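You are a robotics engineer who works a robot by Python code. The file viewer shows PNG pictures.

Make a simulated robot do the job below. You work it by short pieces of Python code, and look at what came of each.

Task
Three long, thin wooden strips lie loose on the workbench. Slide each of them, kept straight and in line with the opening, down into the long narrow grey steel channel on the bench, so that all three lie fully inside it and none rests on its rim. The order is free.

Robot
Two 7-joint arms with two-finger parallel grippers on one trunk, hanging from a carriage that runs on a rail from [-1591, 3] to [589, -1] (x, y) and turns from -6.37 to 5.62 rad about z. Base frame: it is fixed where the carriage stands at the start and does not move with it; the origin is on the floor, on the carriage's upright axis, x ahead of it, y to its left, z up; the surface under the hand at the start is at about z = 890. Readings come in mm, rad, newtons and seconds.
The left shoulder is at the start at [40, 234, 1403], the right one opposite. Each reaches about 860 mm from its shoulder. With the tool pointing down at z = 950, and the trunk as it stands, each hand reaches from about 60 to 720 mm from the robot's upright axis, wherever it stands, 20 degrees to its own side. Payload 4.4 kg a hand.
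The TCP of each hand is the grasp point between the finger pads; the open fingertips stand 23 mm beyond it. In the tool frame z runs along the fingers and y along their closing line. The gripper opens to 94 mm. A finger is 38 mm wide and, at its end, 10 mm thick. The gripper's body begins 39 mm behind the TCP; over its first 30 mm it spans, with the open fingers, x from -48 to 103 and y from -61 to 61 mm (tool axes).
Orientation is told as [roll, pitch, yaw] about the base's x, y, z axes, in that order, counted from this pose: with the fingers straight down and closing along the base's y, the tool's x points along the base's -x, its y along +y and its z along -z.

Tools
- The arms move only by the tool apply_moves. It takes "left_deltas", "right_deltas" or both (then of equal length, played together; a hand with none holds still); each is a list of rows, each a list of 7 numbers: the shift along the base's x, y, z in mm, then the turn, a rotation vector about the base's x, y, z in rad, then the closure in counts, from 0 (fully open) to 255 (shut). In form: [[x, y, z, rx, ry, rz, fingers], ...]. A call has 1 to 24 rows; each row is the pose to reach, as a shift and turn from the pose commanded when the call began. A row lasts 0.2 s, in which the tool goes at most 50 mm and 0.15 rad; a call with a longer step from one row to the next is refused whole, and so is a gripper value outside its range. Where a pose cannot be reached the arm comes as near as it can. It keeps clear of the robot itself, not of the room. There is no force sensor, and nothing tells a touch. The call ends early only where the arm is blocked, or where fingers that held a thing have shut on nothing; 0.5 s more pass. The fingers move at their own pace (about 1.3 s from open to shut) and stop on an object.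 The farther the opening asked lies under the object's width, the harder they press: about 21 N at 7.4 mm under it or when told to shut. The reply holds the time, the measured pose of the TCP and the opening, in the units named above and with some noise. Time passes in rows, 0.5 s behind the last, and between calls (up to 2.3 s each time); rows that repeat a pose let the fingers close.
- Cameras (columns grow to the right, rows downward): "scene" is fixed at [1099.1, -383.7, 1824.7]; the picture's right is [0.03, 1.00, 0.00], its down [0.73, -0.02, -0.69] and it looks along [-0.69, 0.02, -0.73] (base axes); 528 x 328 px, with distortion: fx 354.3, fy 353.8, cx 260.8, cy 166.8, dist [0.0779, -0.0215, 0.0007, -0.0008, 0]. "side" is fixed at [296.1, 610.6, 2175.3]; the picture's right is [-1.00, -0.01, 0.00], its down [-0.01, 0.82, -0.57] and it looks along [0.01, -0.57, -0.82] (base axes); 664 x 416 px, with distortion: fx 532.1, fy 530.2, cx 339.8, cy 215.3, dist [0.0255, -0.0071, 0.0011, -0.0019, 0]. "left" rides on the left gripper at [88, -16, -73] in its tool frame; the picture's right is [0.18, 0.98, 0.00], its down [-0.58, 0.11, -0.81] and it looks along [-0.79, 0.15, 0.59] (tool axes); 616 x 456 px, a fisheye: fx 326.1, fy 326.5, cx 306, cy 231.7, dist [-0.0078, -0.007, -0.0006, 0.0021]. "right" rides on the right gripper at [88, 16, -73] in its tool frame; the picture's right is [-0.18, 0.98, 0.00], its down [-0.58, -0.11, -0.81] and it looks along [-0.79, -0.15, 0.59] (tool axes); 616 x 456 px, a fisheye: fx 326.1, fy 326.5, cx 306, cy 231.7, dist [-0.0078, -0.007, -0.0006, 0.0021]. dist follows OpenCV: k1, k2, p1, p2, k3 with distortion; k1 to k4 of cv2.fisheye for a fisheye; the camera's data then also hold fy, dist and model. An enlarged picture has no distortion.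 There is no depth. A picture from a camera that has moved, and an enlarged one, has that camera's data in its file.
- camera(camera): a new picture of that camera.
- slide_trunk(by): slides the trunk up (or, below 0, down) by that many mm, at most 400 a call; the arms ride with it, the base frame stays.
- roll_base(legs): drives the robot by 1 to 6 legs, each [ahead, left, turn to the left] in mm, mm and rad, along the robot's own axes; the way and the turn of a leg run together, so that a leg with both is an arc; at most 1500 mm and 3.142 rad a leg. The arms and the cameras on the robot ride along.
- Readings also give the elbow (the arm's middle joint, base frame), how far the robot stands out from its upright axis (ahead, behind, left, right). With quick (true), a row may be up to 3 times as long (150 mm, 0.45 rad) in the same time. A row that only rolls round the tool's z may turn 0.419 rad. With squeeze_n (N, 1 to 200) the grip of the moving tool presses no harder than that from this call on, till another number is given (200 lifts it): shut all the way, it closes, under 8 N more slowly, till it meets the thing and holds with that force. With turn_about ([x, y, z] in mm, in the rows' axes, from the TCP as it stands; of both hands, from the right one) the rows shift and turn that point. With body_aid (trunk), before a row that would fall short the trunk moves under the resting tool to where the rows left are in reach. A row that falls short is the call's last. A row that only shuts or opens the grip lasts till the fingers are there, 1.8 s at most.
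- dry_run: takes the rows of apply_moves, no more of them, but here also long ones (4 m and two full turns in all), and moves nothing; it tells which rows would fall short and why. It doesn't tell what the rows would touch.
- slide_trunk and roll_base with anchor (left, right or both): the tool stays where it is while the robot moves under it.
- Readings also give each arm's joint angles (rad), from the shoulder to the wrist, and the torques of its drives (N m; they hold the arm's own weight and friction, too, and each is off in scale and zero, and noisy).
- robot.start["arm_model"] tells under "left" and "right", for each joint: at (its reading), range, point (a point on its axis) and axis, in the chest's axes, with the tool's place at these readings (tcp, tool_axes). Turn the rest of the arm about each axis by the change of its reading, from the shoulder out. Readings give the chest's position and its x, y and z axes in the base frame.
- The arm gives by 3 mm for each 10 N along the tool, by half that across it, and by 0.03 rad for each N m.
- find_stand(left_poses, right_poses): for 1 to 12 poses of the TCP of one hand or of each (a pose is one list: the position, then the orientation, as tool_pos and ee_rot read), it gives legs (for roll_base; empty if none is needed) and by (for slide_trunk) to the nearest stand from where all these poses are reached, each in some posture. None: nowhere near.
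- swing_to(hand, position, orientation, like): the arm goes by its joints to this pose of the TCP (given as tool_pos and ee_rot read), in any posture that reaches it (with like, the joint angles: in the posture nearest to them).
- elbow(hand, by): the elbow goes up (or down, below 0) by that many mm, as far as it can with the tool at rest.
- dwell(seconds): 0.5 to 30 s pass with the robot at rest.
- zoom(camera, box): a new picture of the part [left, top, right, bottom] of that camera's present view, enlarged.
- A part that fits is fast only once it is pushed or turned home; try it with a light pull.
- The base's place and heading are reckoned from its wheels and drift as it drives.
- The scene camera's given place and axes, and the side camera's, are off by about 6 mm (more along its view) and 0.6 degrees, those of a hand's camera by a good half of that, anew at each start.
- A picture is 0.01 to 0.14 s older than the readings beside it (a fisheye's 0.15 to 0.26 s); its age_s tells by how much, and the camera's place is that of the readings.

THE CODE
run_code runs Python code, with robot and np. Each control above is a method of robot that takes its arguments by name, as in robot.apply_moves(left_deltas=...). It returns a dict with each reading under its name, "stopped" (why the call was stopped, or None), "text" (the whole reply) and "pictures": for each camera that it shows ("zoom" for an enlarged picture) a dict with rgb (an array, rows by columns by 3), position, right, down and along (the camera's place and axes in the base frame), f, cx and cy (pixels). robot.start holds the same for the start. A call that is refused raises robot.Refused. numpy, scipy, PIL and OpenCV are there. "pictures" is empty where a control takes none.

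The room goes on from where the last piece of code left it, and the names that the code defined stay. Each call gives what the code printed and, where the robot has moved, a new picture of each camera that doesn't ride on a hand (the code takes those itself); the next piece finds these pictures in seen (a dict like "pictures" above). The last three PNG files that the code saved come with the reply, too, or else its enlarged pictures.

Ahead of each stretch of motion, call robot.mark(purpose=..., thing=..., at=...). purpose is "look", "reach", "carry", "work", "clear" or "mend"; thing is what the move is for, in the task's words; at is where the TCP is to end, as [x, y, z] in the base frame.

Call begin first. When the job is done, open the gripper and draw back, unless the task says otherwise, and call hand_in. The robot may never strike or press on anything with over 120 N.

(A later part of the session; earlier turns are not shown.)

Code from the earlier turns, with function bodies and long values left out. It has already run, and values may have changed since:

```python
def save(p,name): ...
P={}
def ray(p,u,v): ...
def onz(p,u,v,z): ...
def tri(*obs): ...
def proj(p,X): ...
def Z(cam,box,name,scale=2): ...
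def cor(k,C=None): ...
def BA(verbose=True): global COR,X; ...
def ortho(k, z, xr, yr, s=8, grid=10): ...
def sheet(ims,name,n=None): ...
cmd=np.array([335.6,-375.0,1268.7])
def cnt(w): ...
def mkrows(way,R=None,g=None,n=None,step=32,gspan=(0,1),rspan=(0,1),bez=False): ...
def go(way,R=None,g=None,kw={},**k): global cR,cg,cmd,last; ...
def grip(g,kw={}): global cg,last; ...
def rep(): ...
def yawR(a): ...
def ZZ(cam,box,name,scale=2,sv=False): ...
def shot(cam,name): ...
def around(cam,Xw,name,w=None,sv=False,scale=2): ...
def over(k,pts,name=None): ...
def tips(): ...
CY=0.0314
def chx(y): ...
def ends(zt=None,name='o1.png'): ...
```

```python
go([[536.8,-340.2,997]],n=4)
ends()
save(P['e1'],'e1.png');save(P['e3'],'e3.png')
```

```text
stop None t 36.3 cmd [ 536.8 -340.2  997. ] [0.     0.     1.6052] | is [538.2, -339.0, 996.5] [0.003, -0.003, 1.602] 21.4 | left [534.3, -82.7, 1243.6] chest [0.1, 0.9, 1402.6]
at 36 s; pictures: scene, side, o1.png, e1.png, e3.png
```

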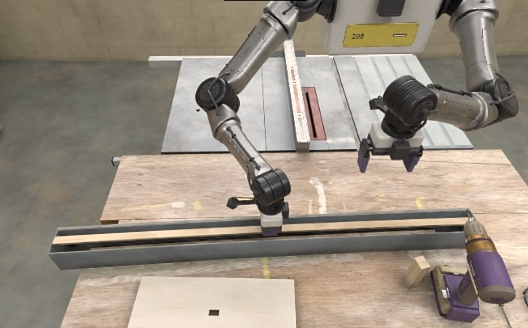

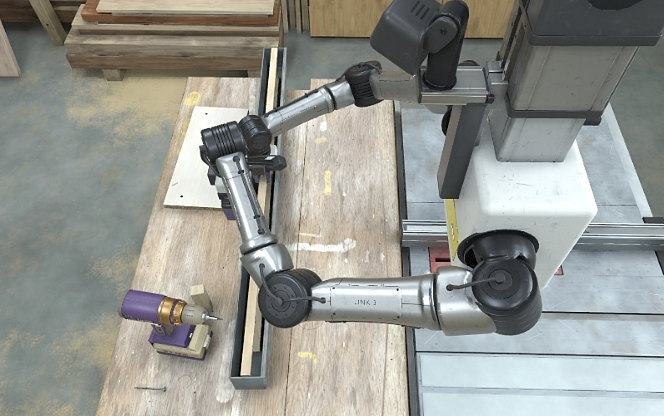

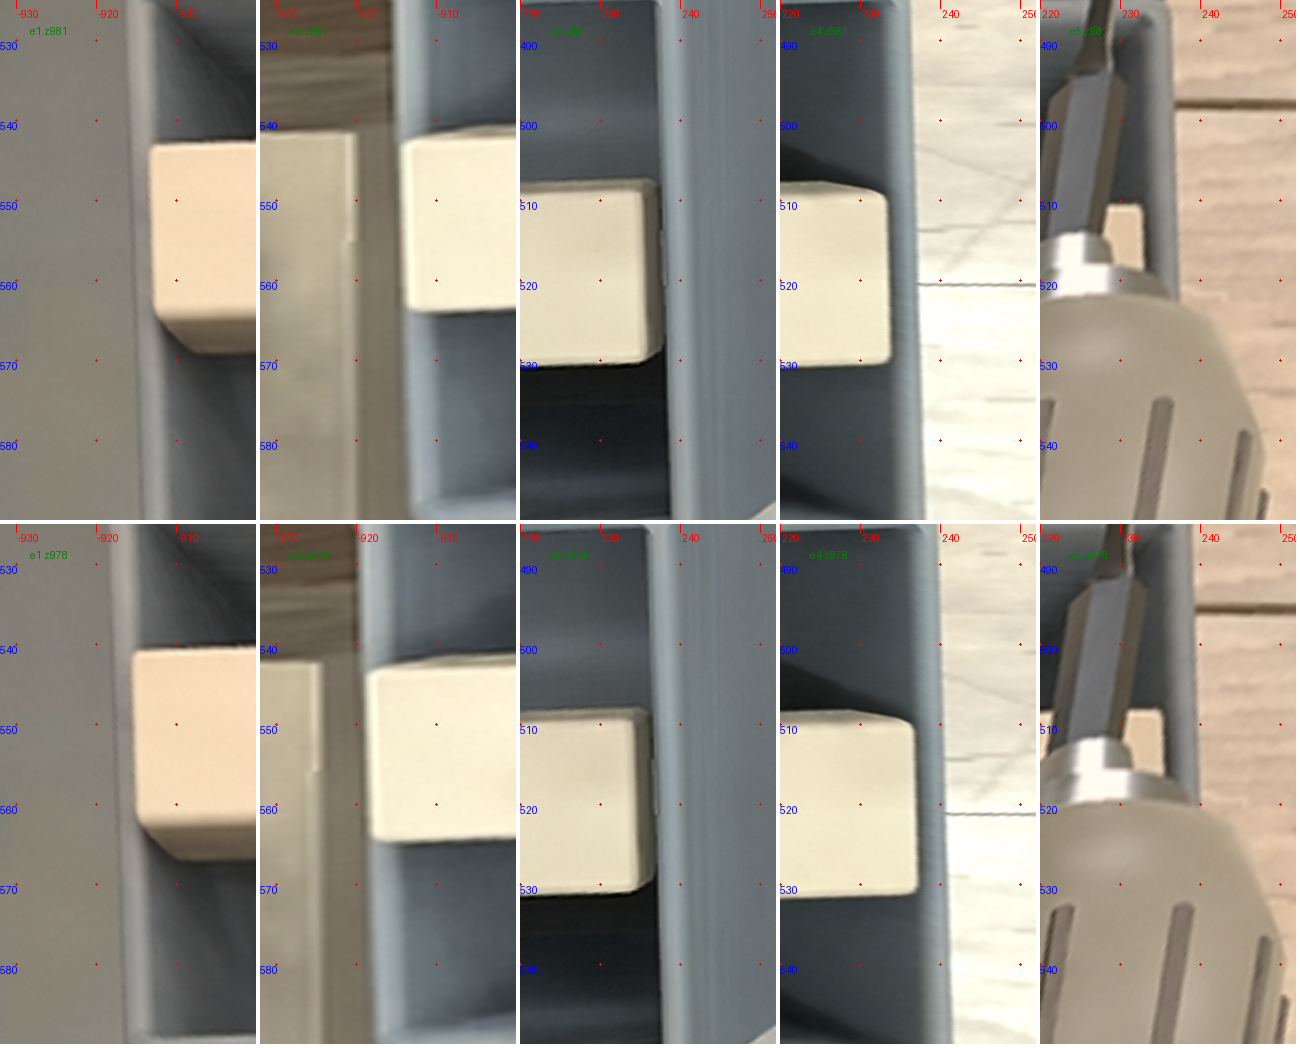

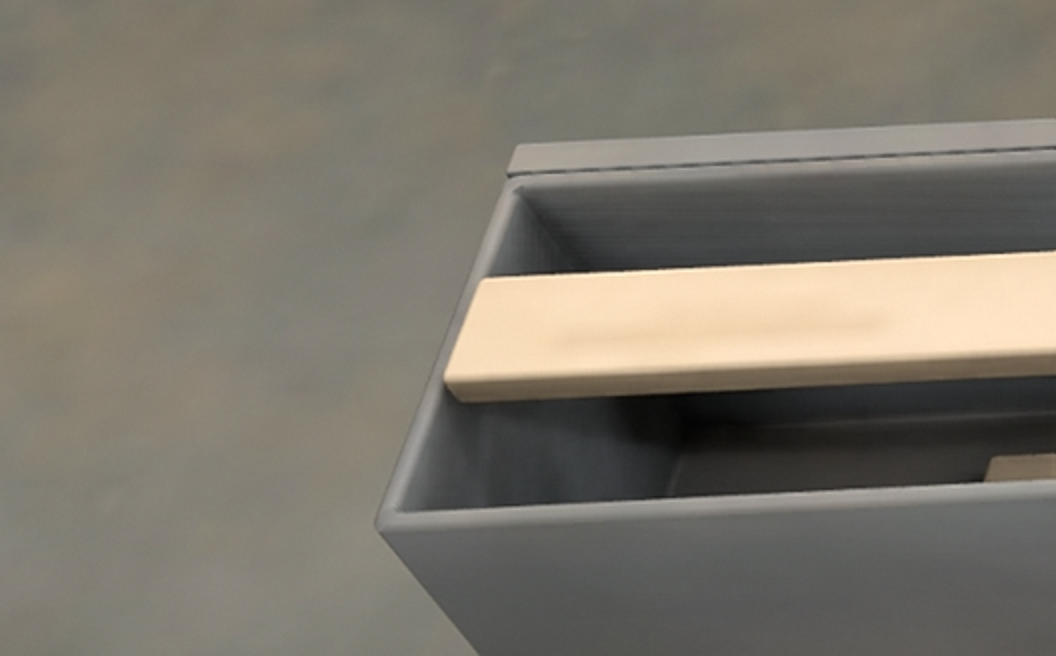

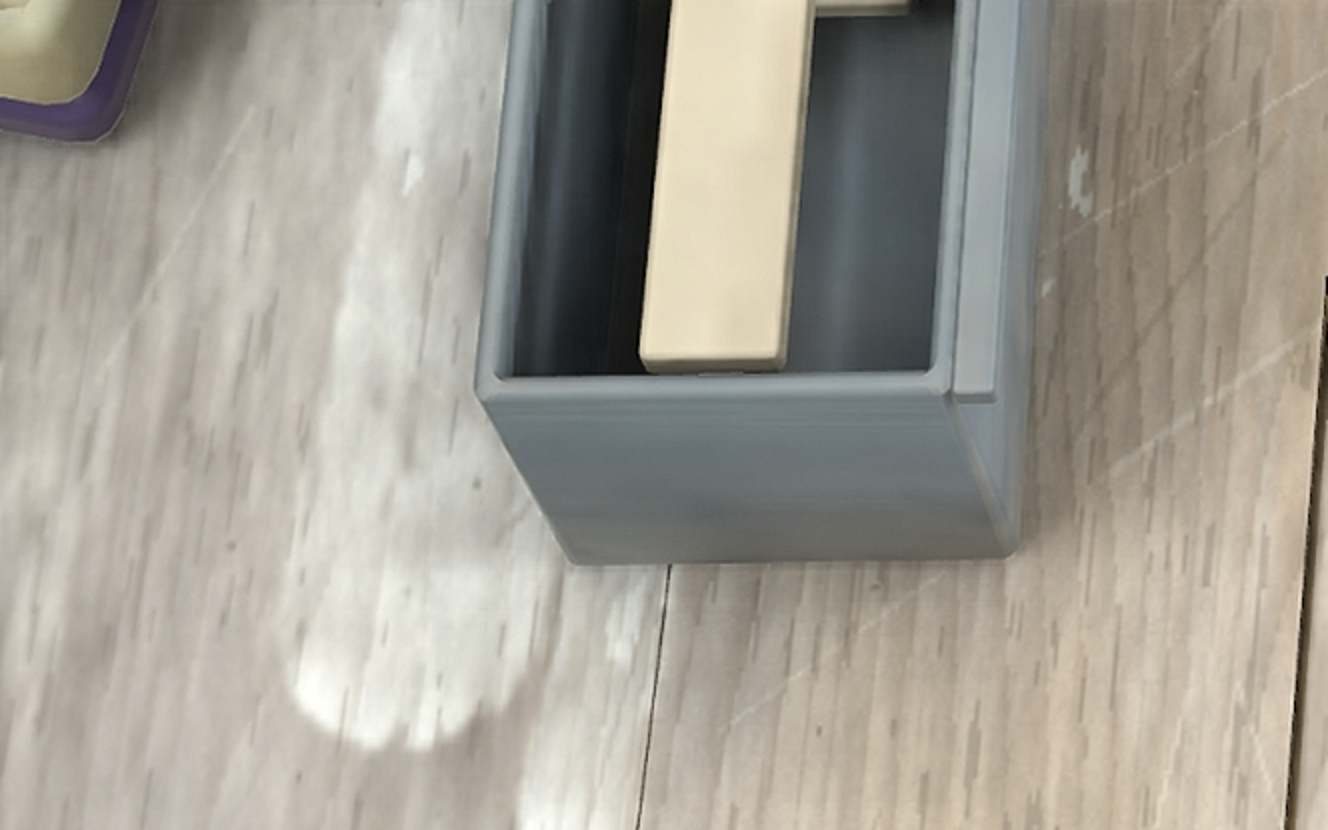

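```python
go([[536.5,-340.2,942]],n=9)
around('scene',[555,-890,940],'e1',sv=True);around('left',[519,200,930],'e4',scale=1,w=130,sv=True);shot('right','r9')
```

```text
stop None t 38.3 cmd [ 536.5 -340.2  942. ] [0.     0.     1.6052] | is [535.6, -339.0, 942.8] [0.003, -0.004, 1.602] 21.4 | left [534.3, -82.7, 1243.7] chest [0.1, 1.0, 1402.6]
at 38 s; pictures: scene, side, e1.png, e4.png, r9.png
```

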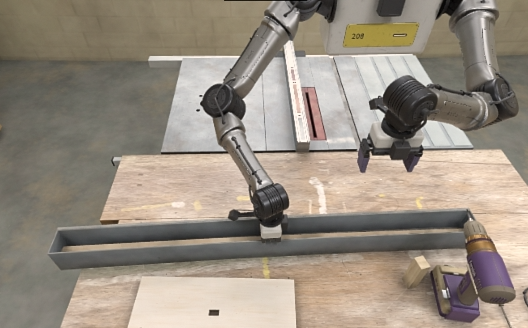

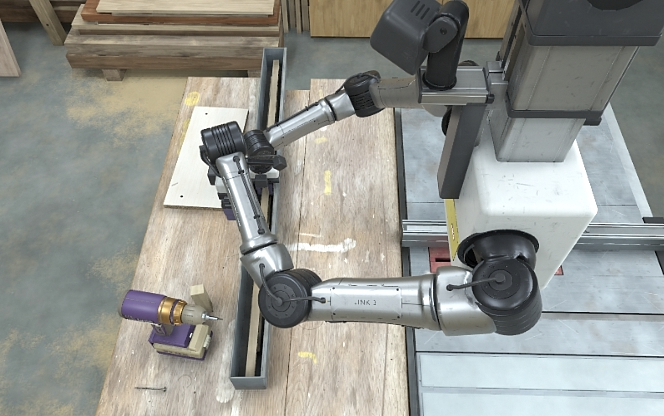

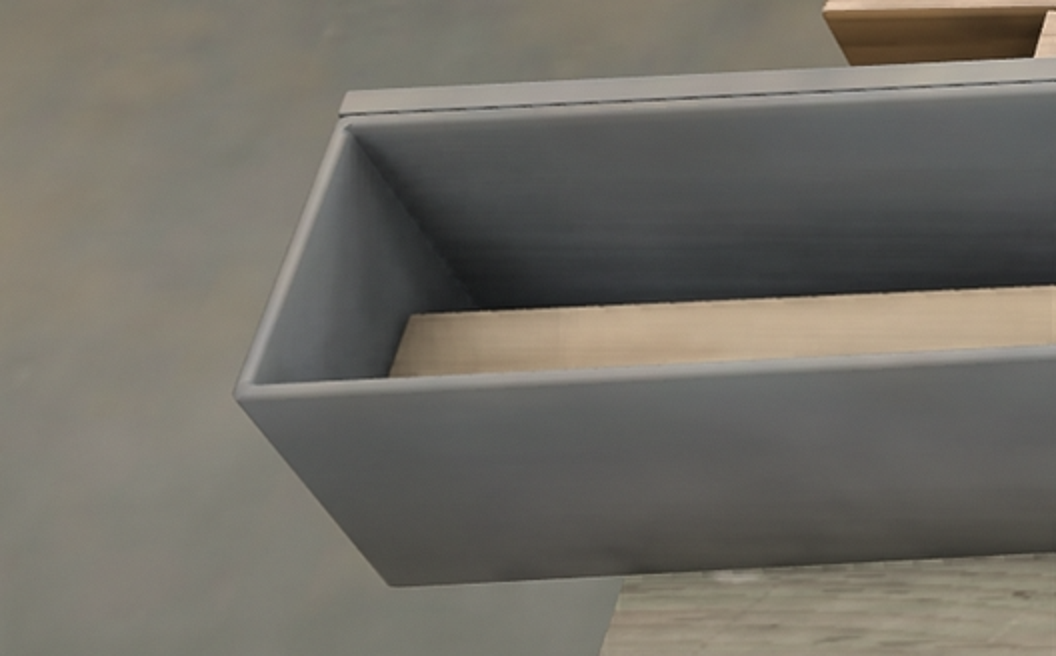

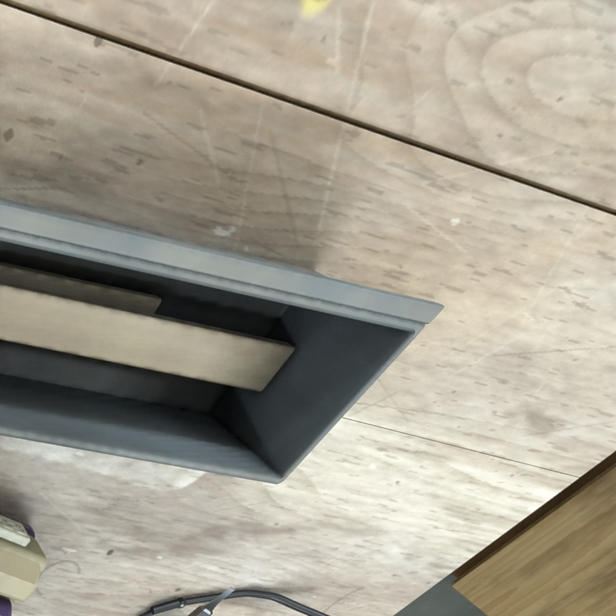

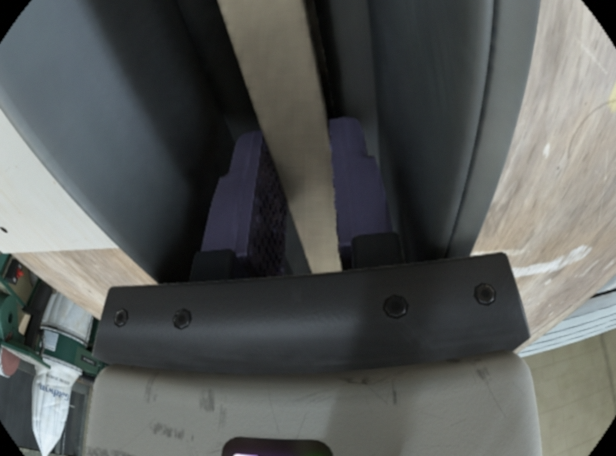

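```python
robot.mark(purpose='clear',thing='third wooden strip',at=[430,-390,1130])
grip(cnt(28))
go([[536.5,-340.2,1090],[430,-390,1130]],g=0,n=12,gspan=(.38,.9))
around('scene',[555,-890,940],'e1');around('side',[555,-870,920],'e2',sv=True);around('side',[519,170,920],'e3',sv=True);around('left',[519,200,930],'e4',scale=1,w=130)
ims=[]
for z in (919.5,977.8):
    ims+=[ortho(k,z,(505,600),(-935,-875),s=5) for k in['e1','e2']]+[ortho(k,z,(470,565),(195,255),s=5) for k in['e3','e4']]
sheet(ims,'o1.png',4)
```

```text
stop None t 39.3 cmd [ 536.5 -340.2  942. ] [0.     0.     1.6052] | is [535.6, -339.0, 942.9] [0.003, -0.004, 1.602] 28.1 | left [534.4, -82.8, 1243.7] chest [0.2, 0.9, 1402.6]
stop None t 42.0 cmd [ 430. -390. 1130.] [0.     0.     1.6052] | is [429.1, -388.6, 1128.2] [0.003, 0.002, 1.6] 94.1 | left [534.4, -82.8, 1243.7] chest [0.2, 0.9, 1402.6]
at 42 s; pictures: scene, side, e2.png, e3.png, o1.png
```

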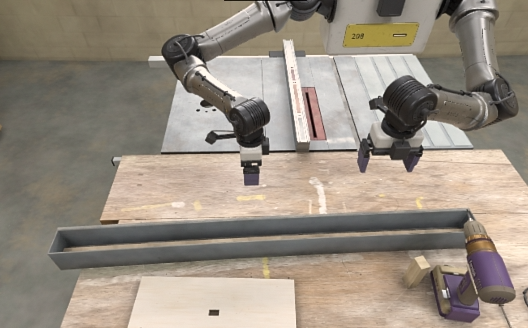

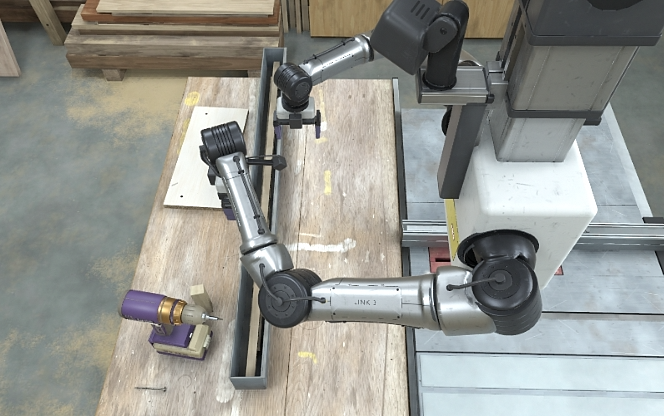

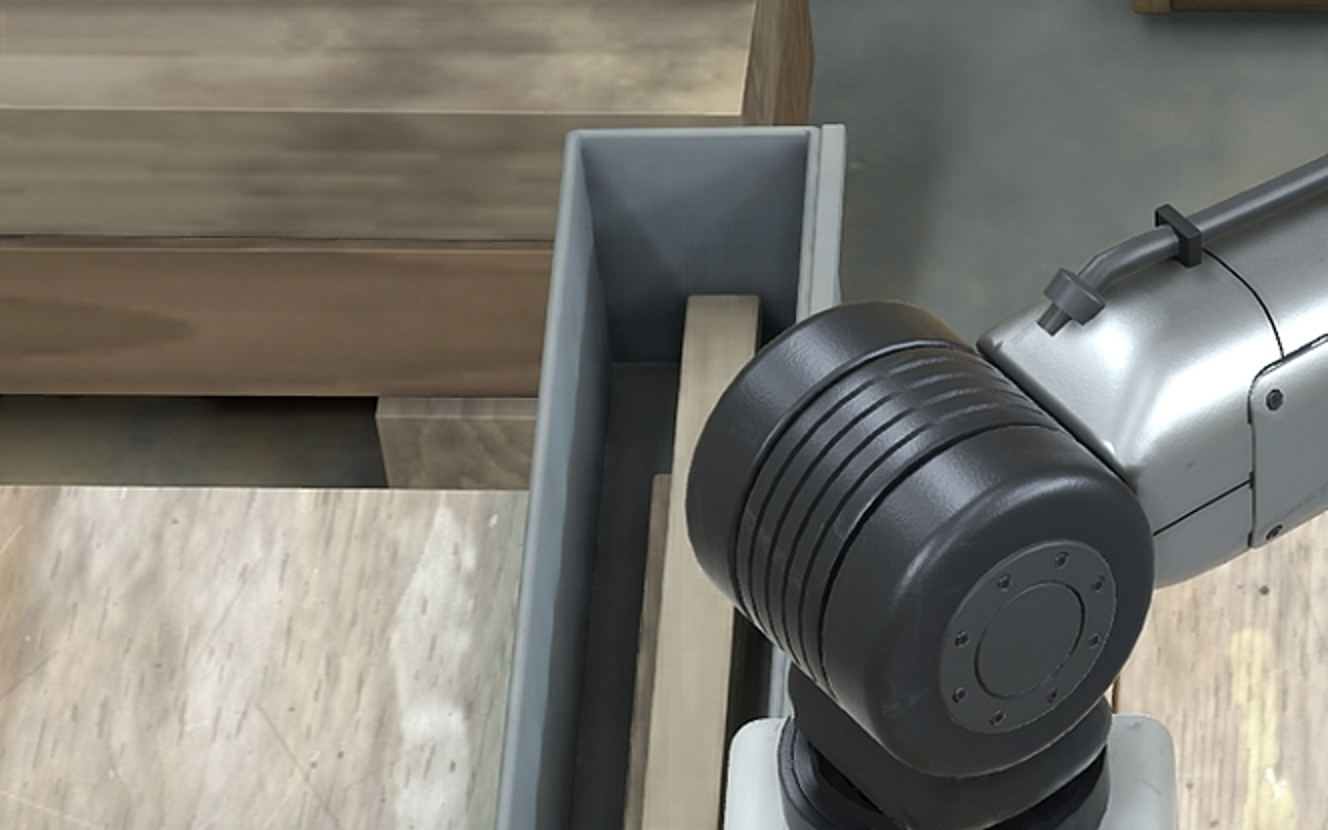

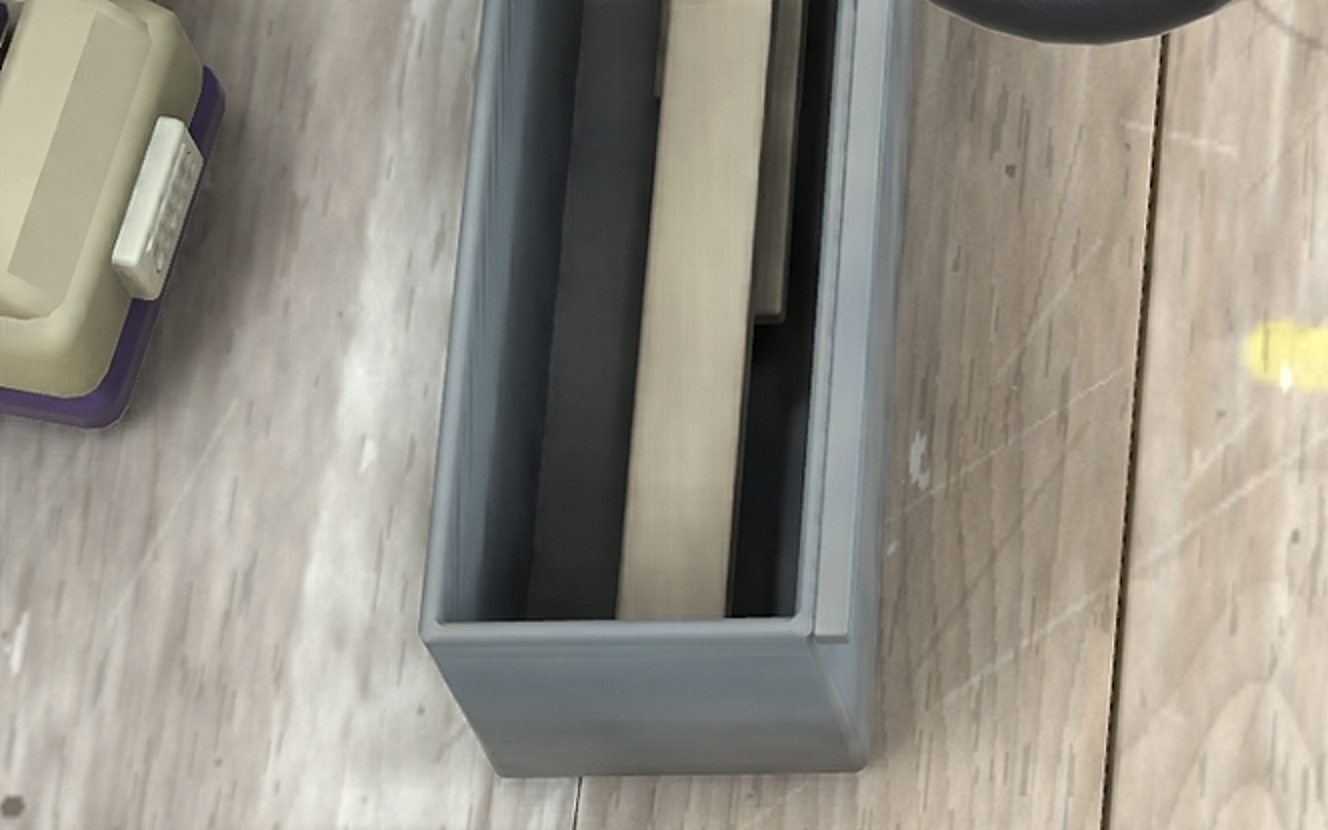

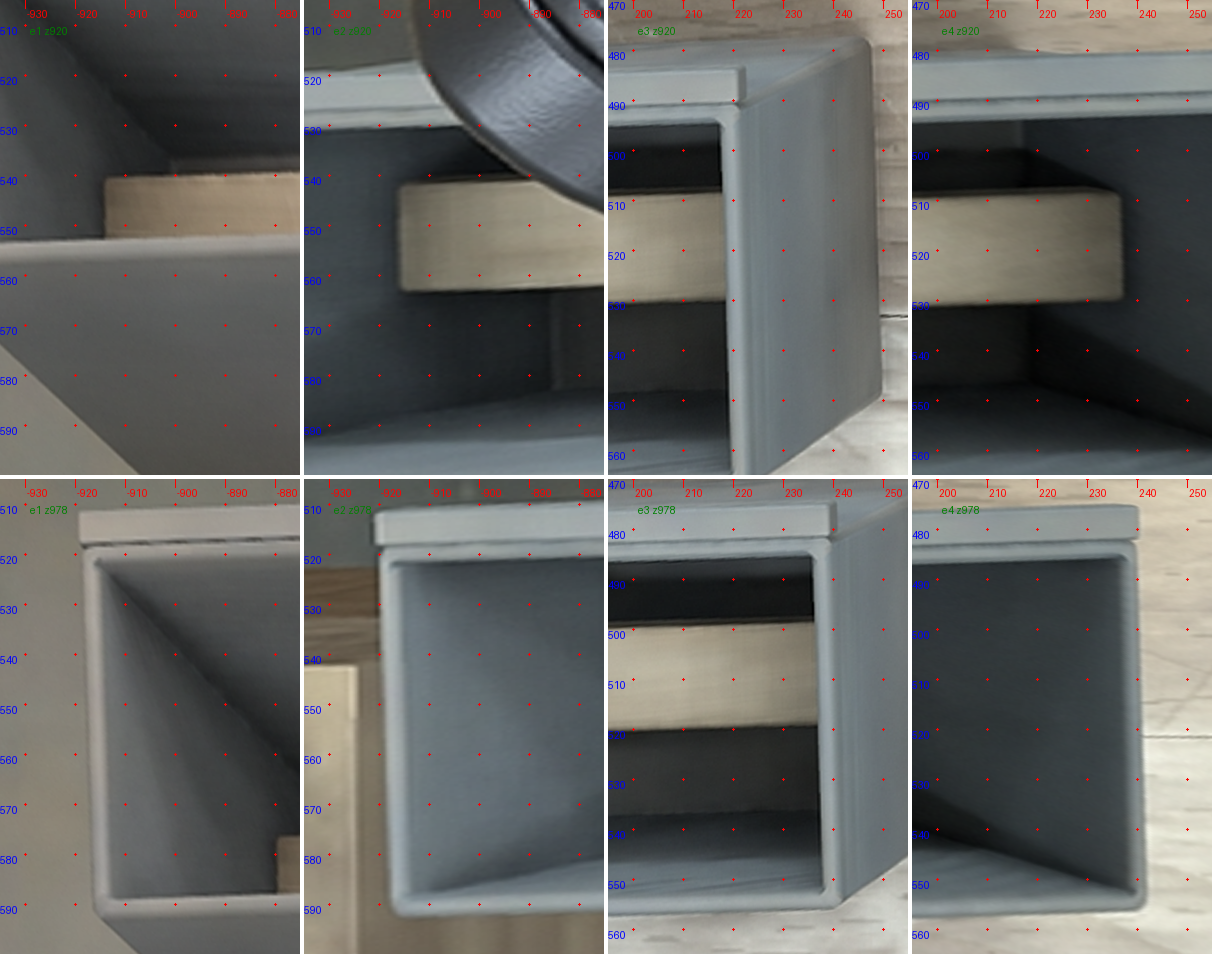

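Request:
hand_in()

```text
Handed in.
```

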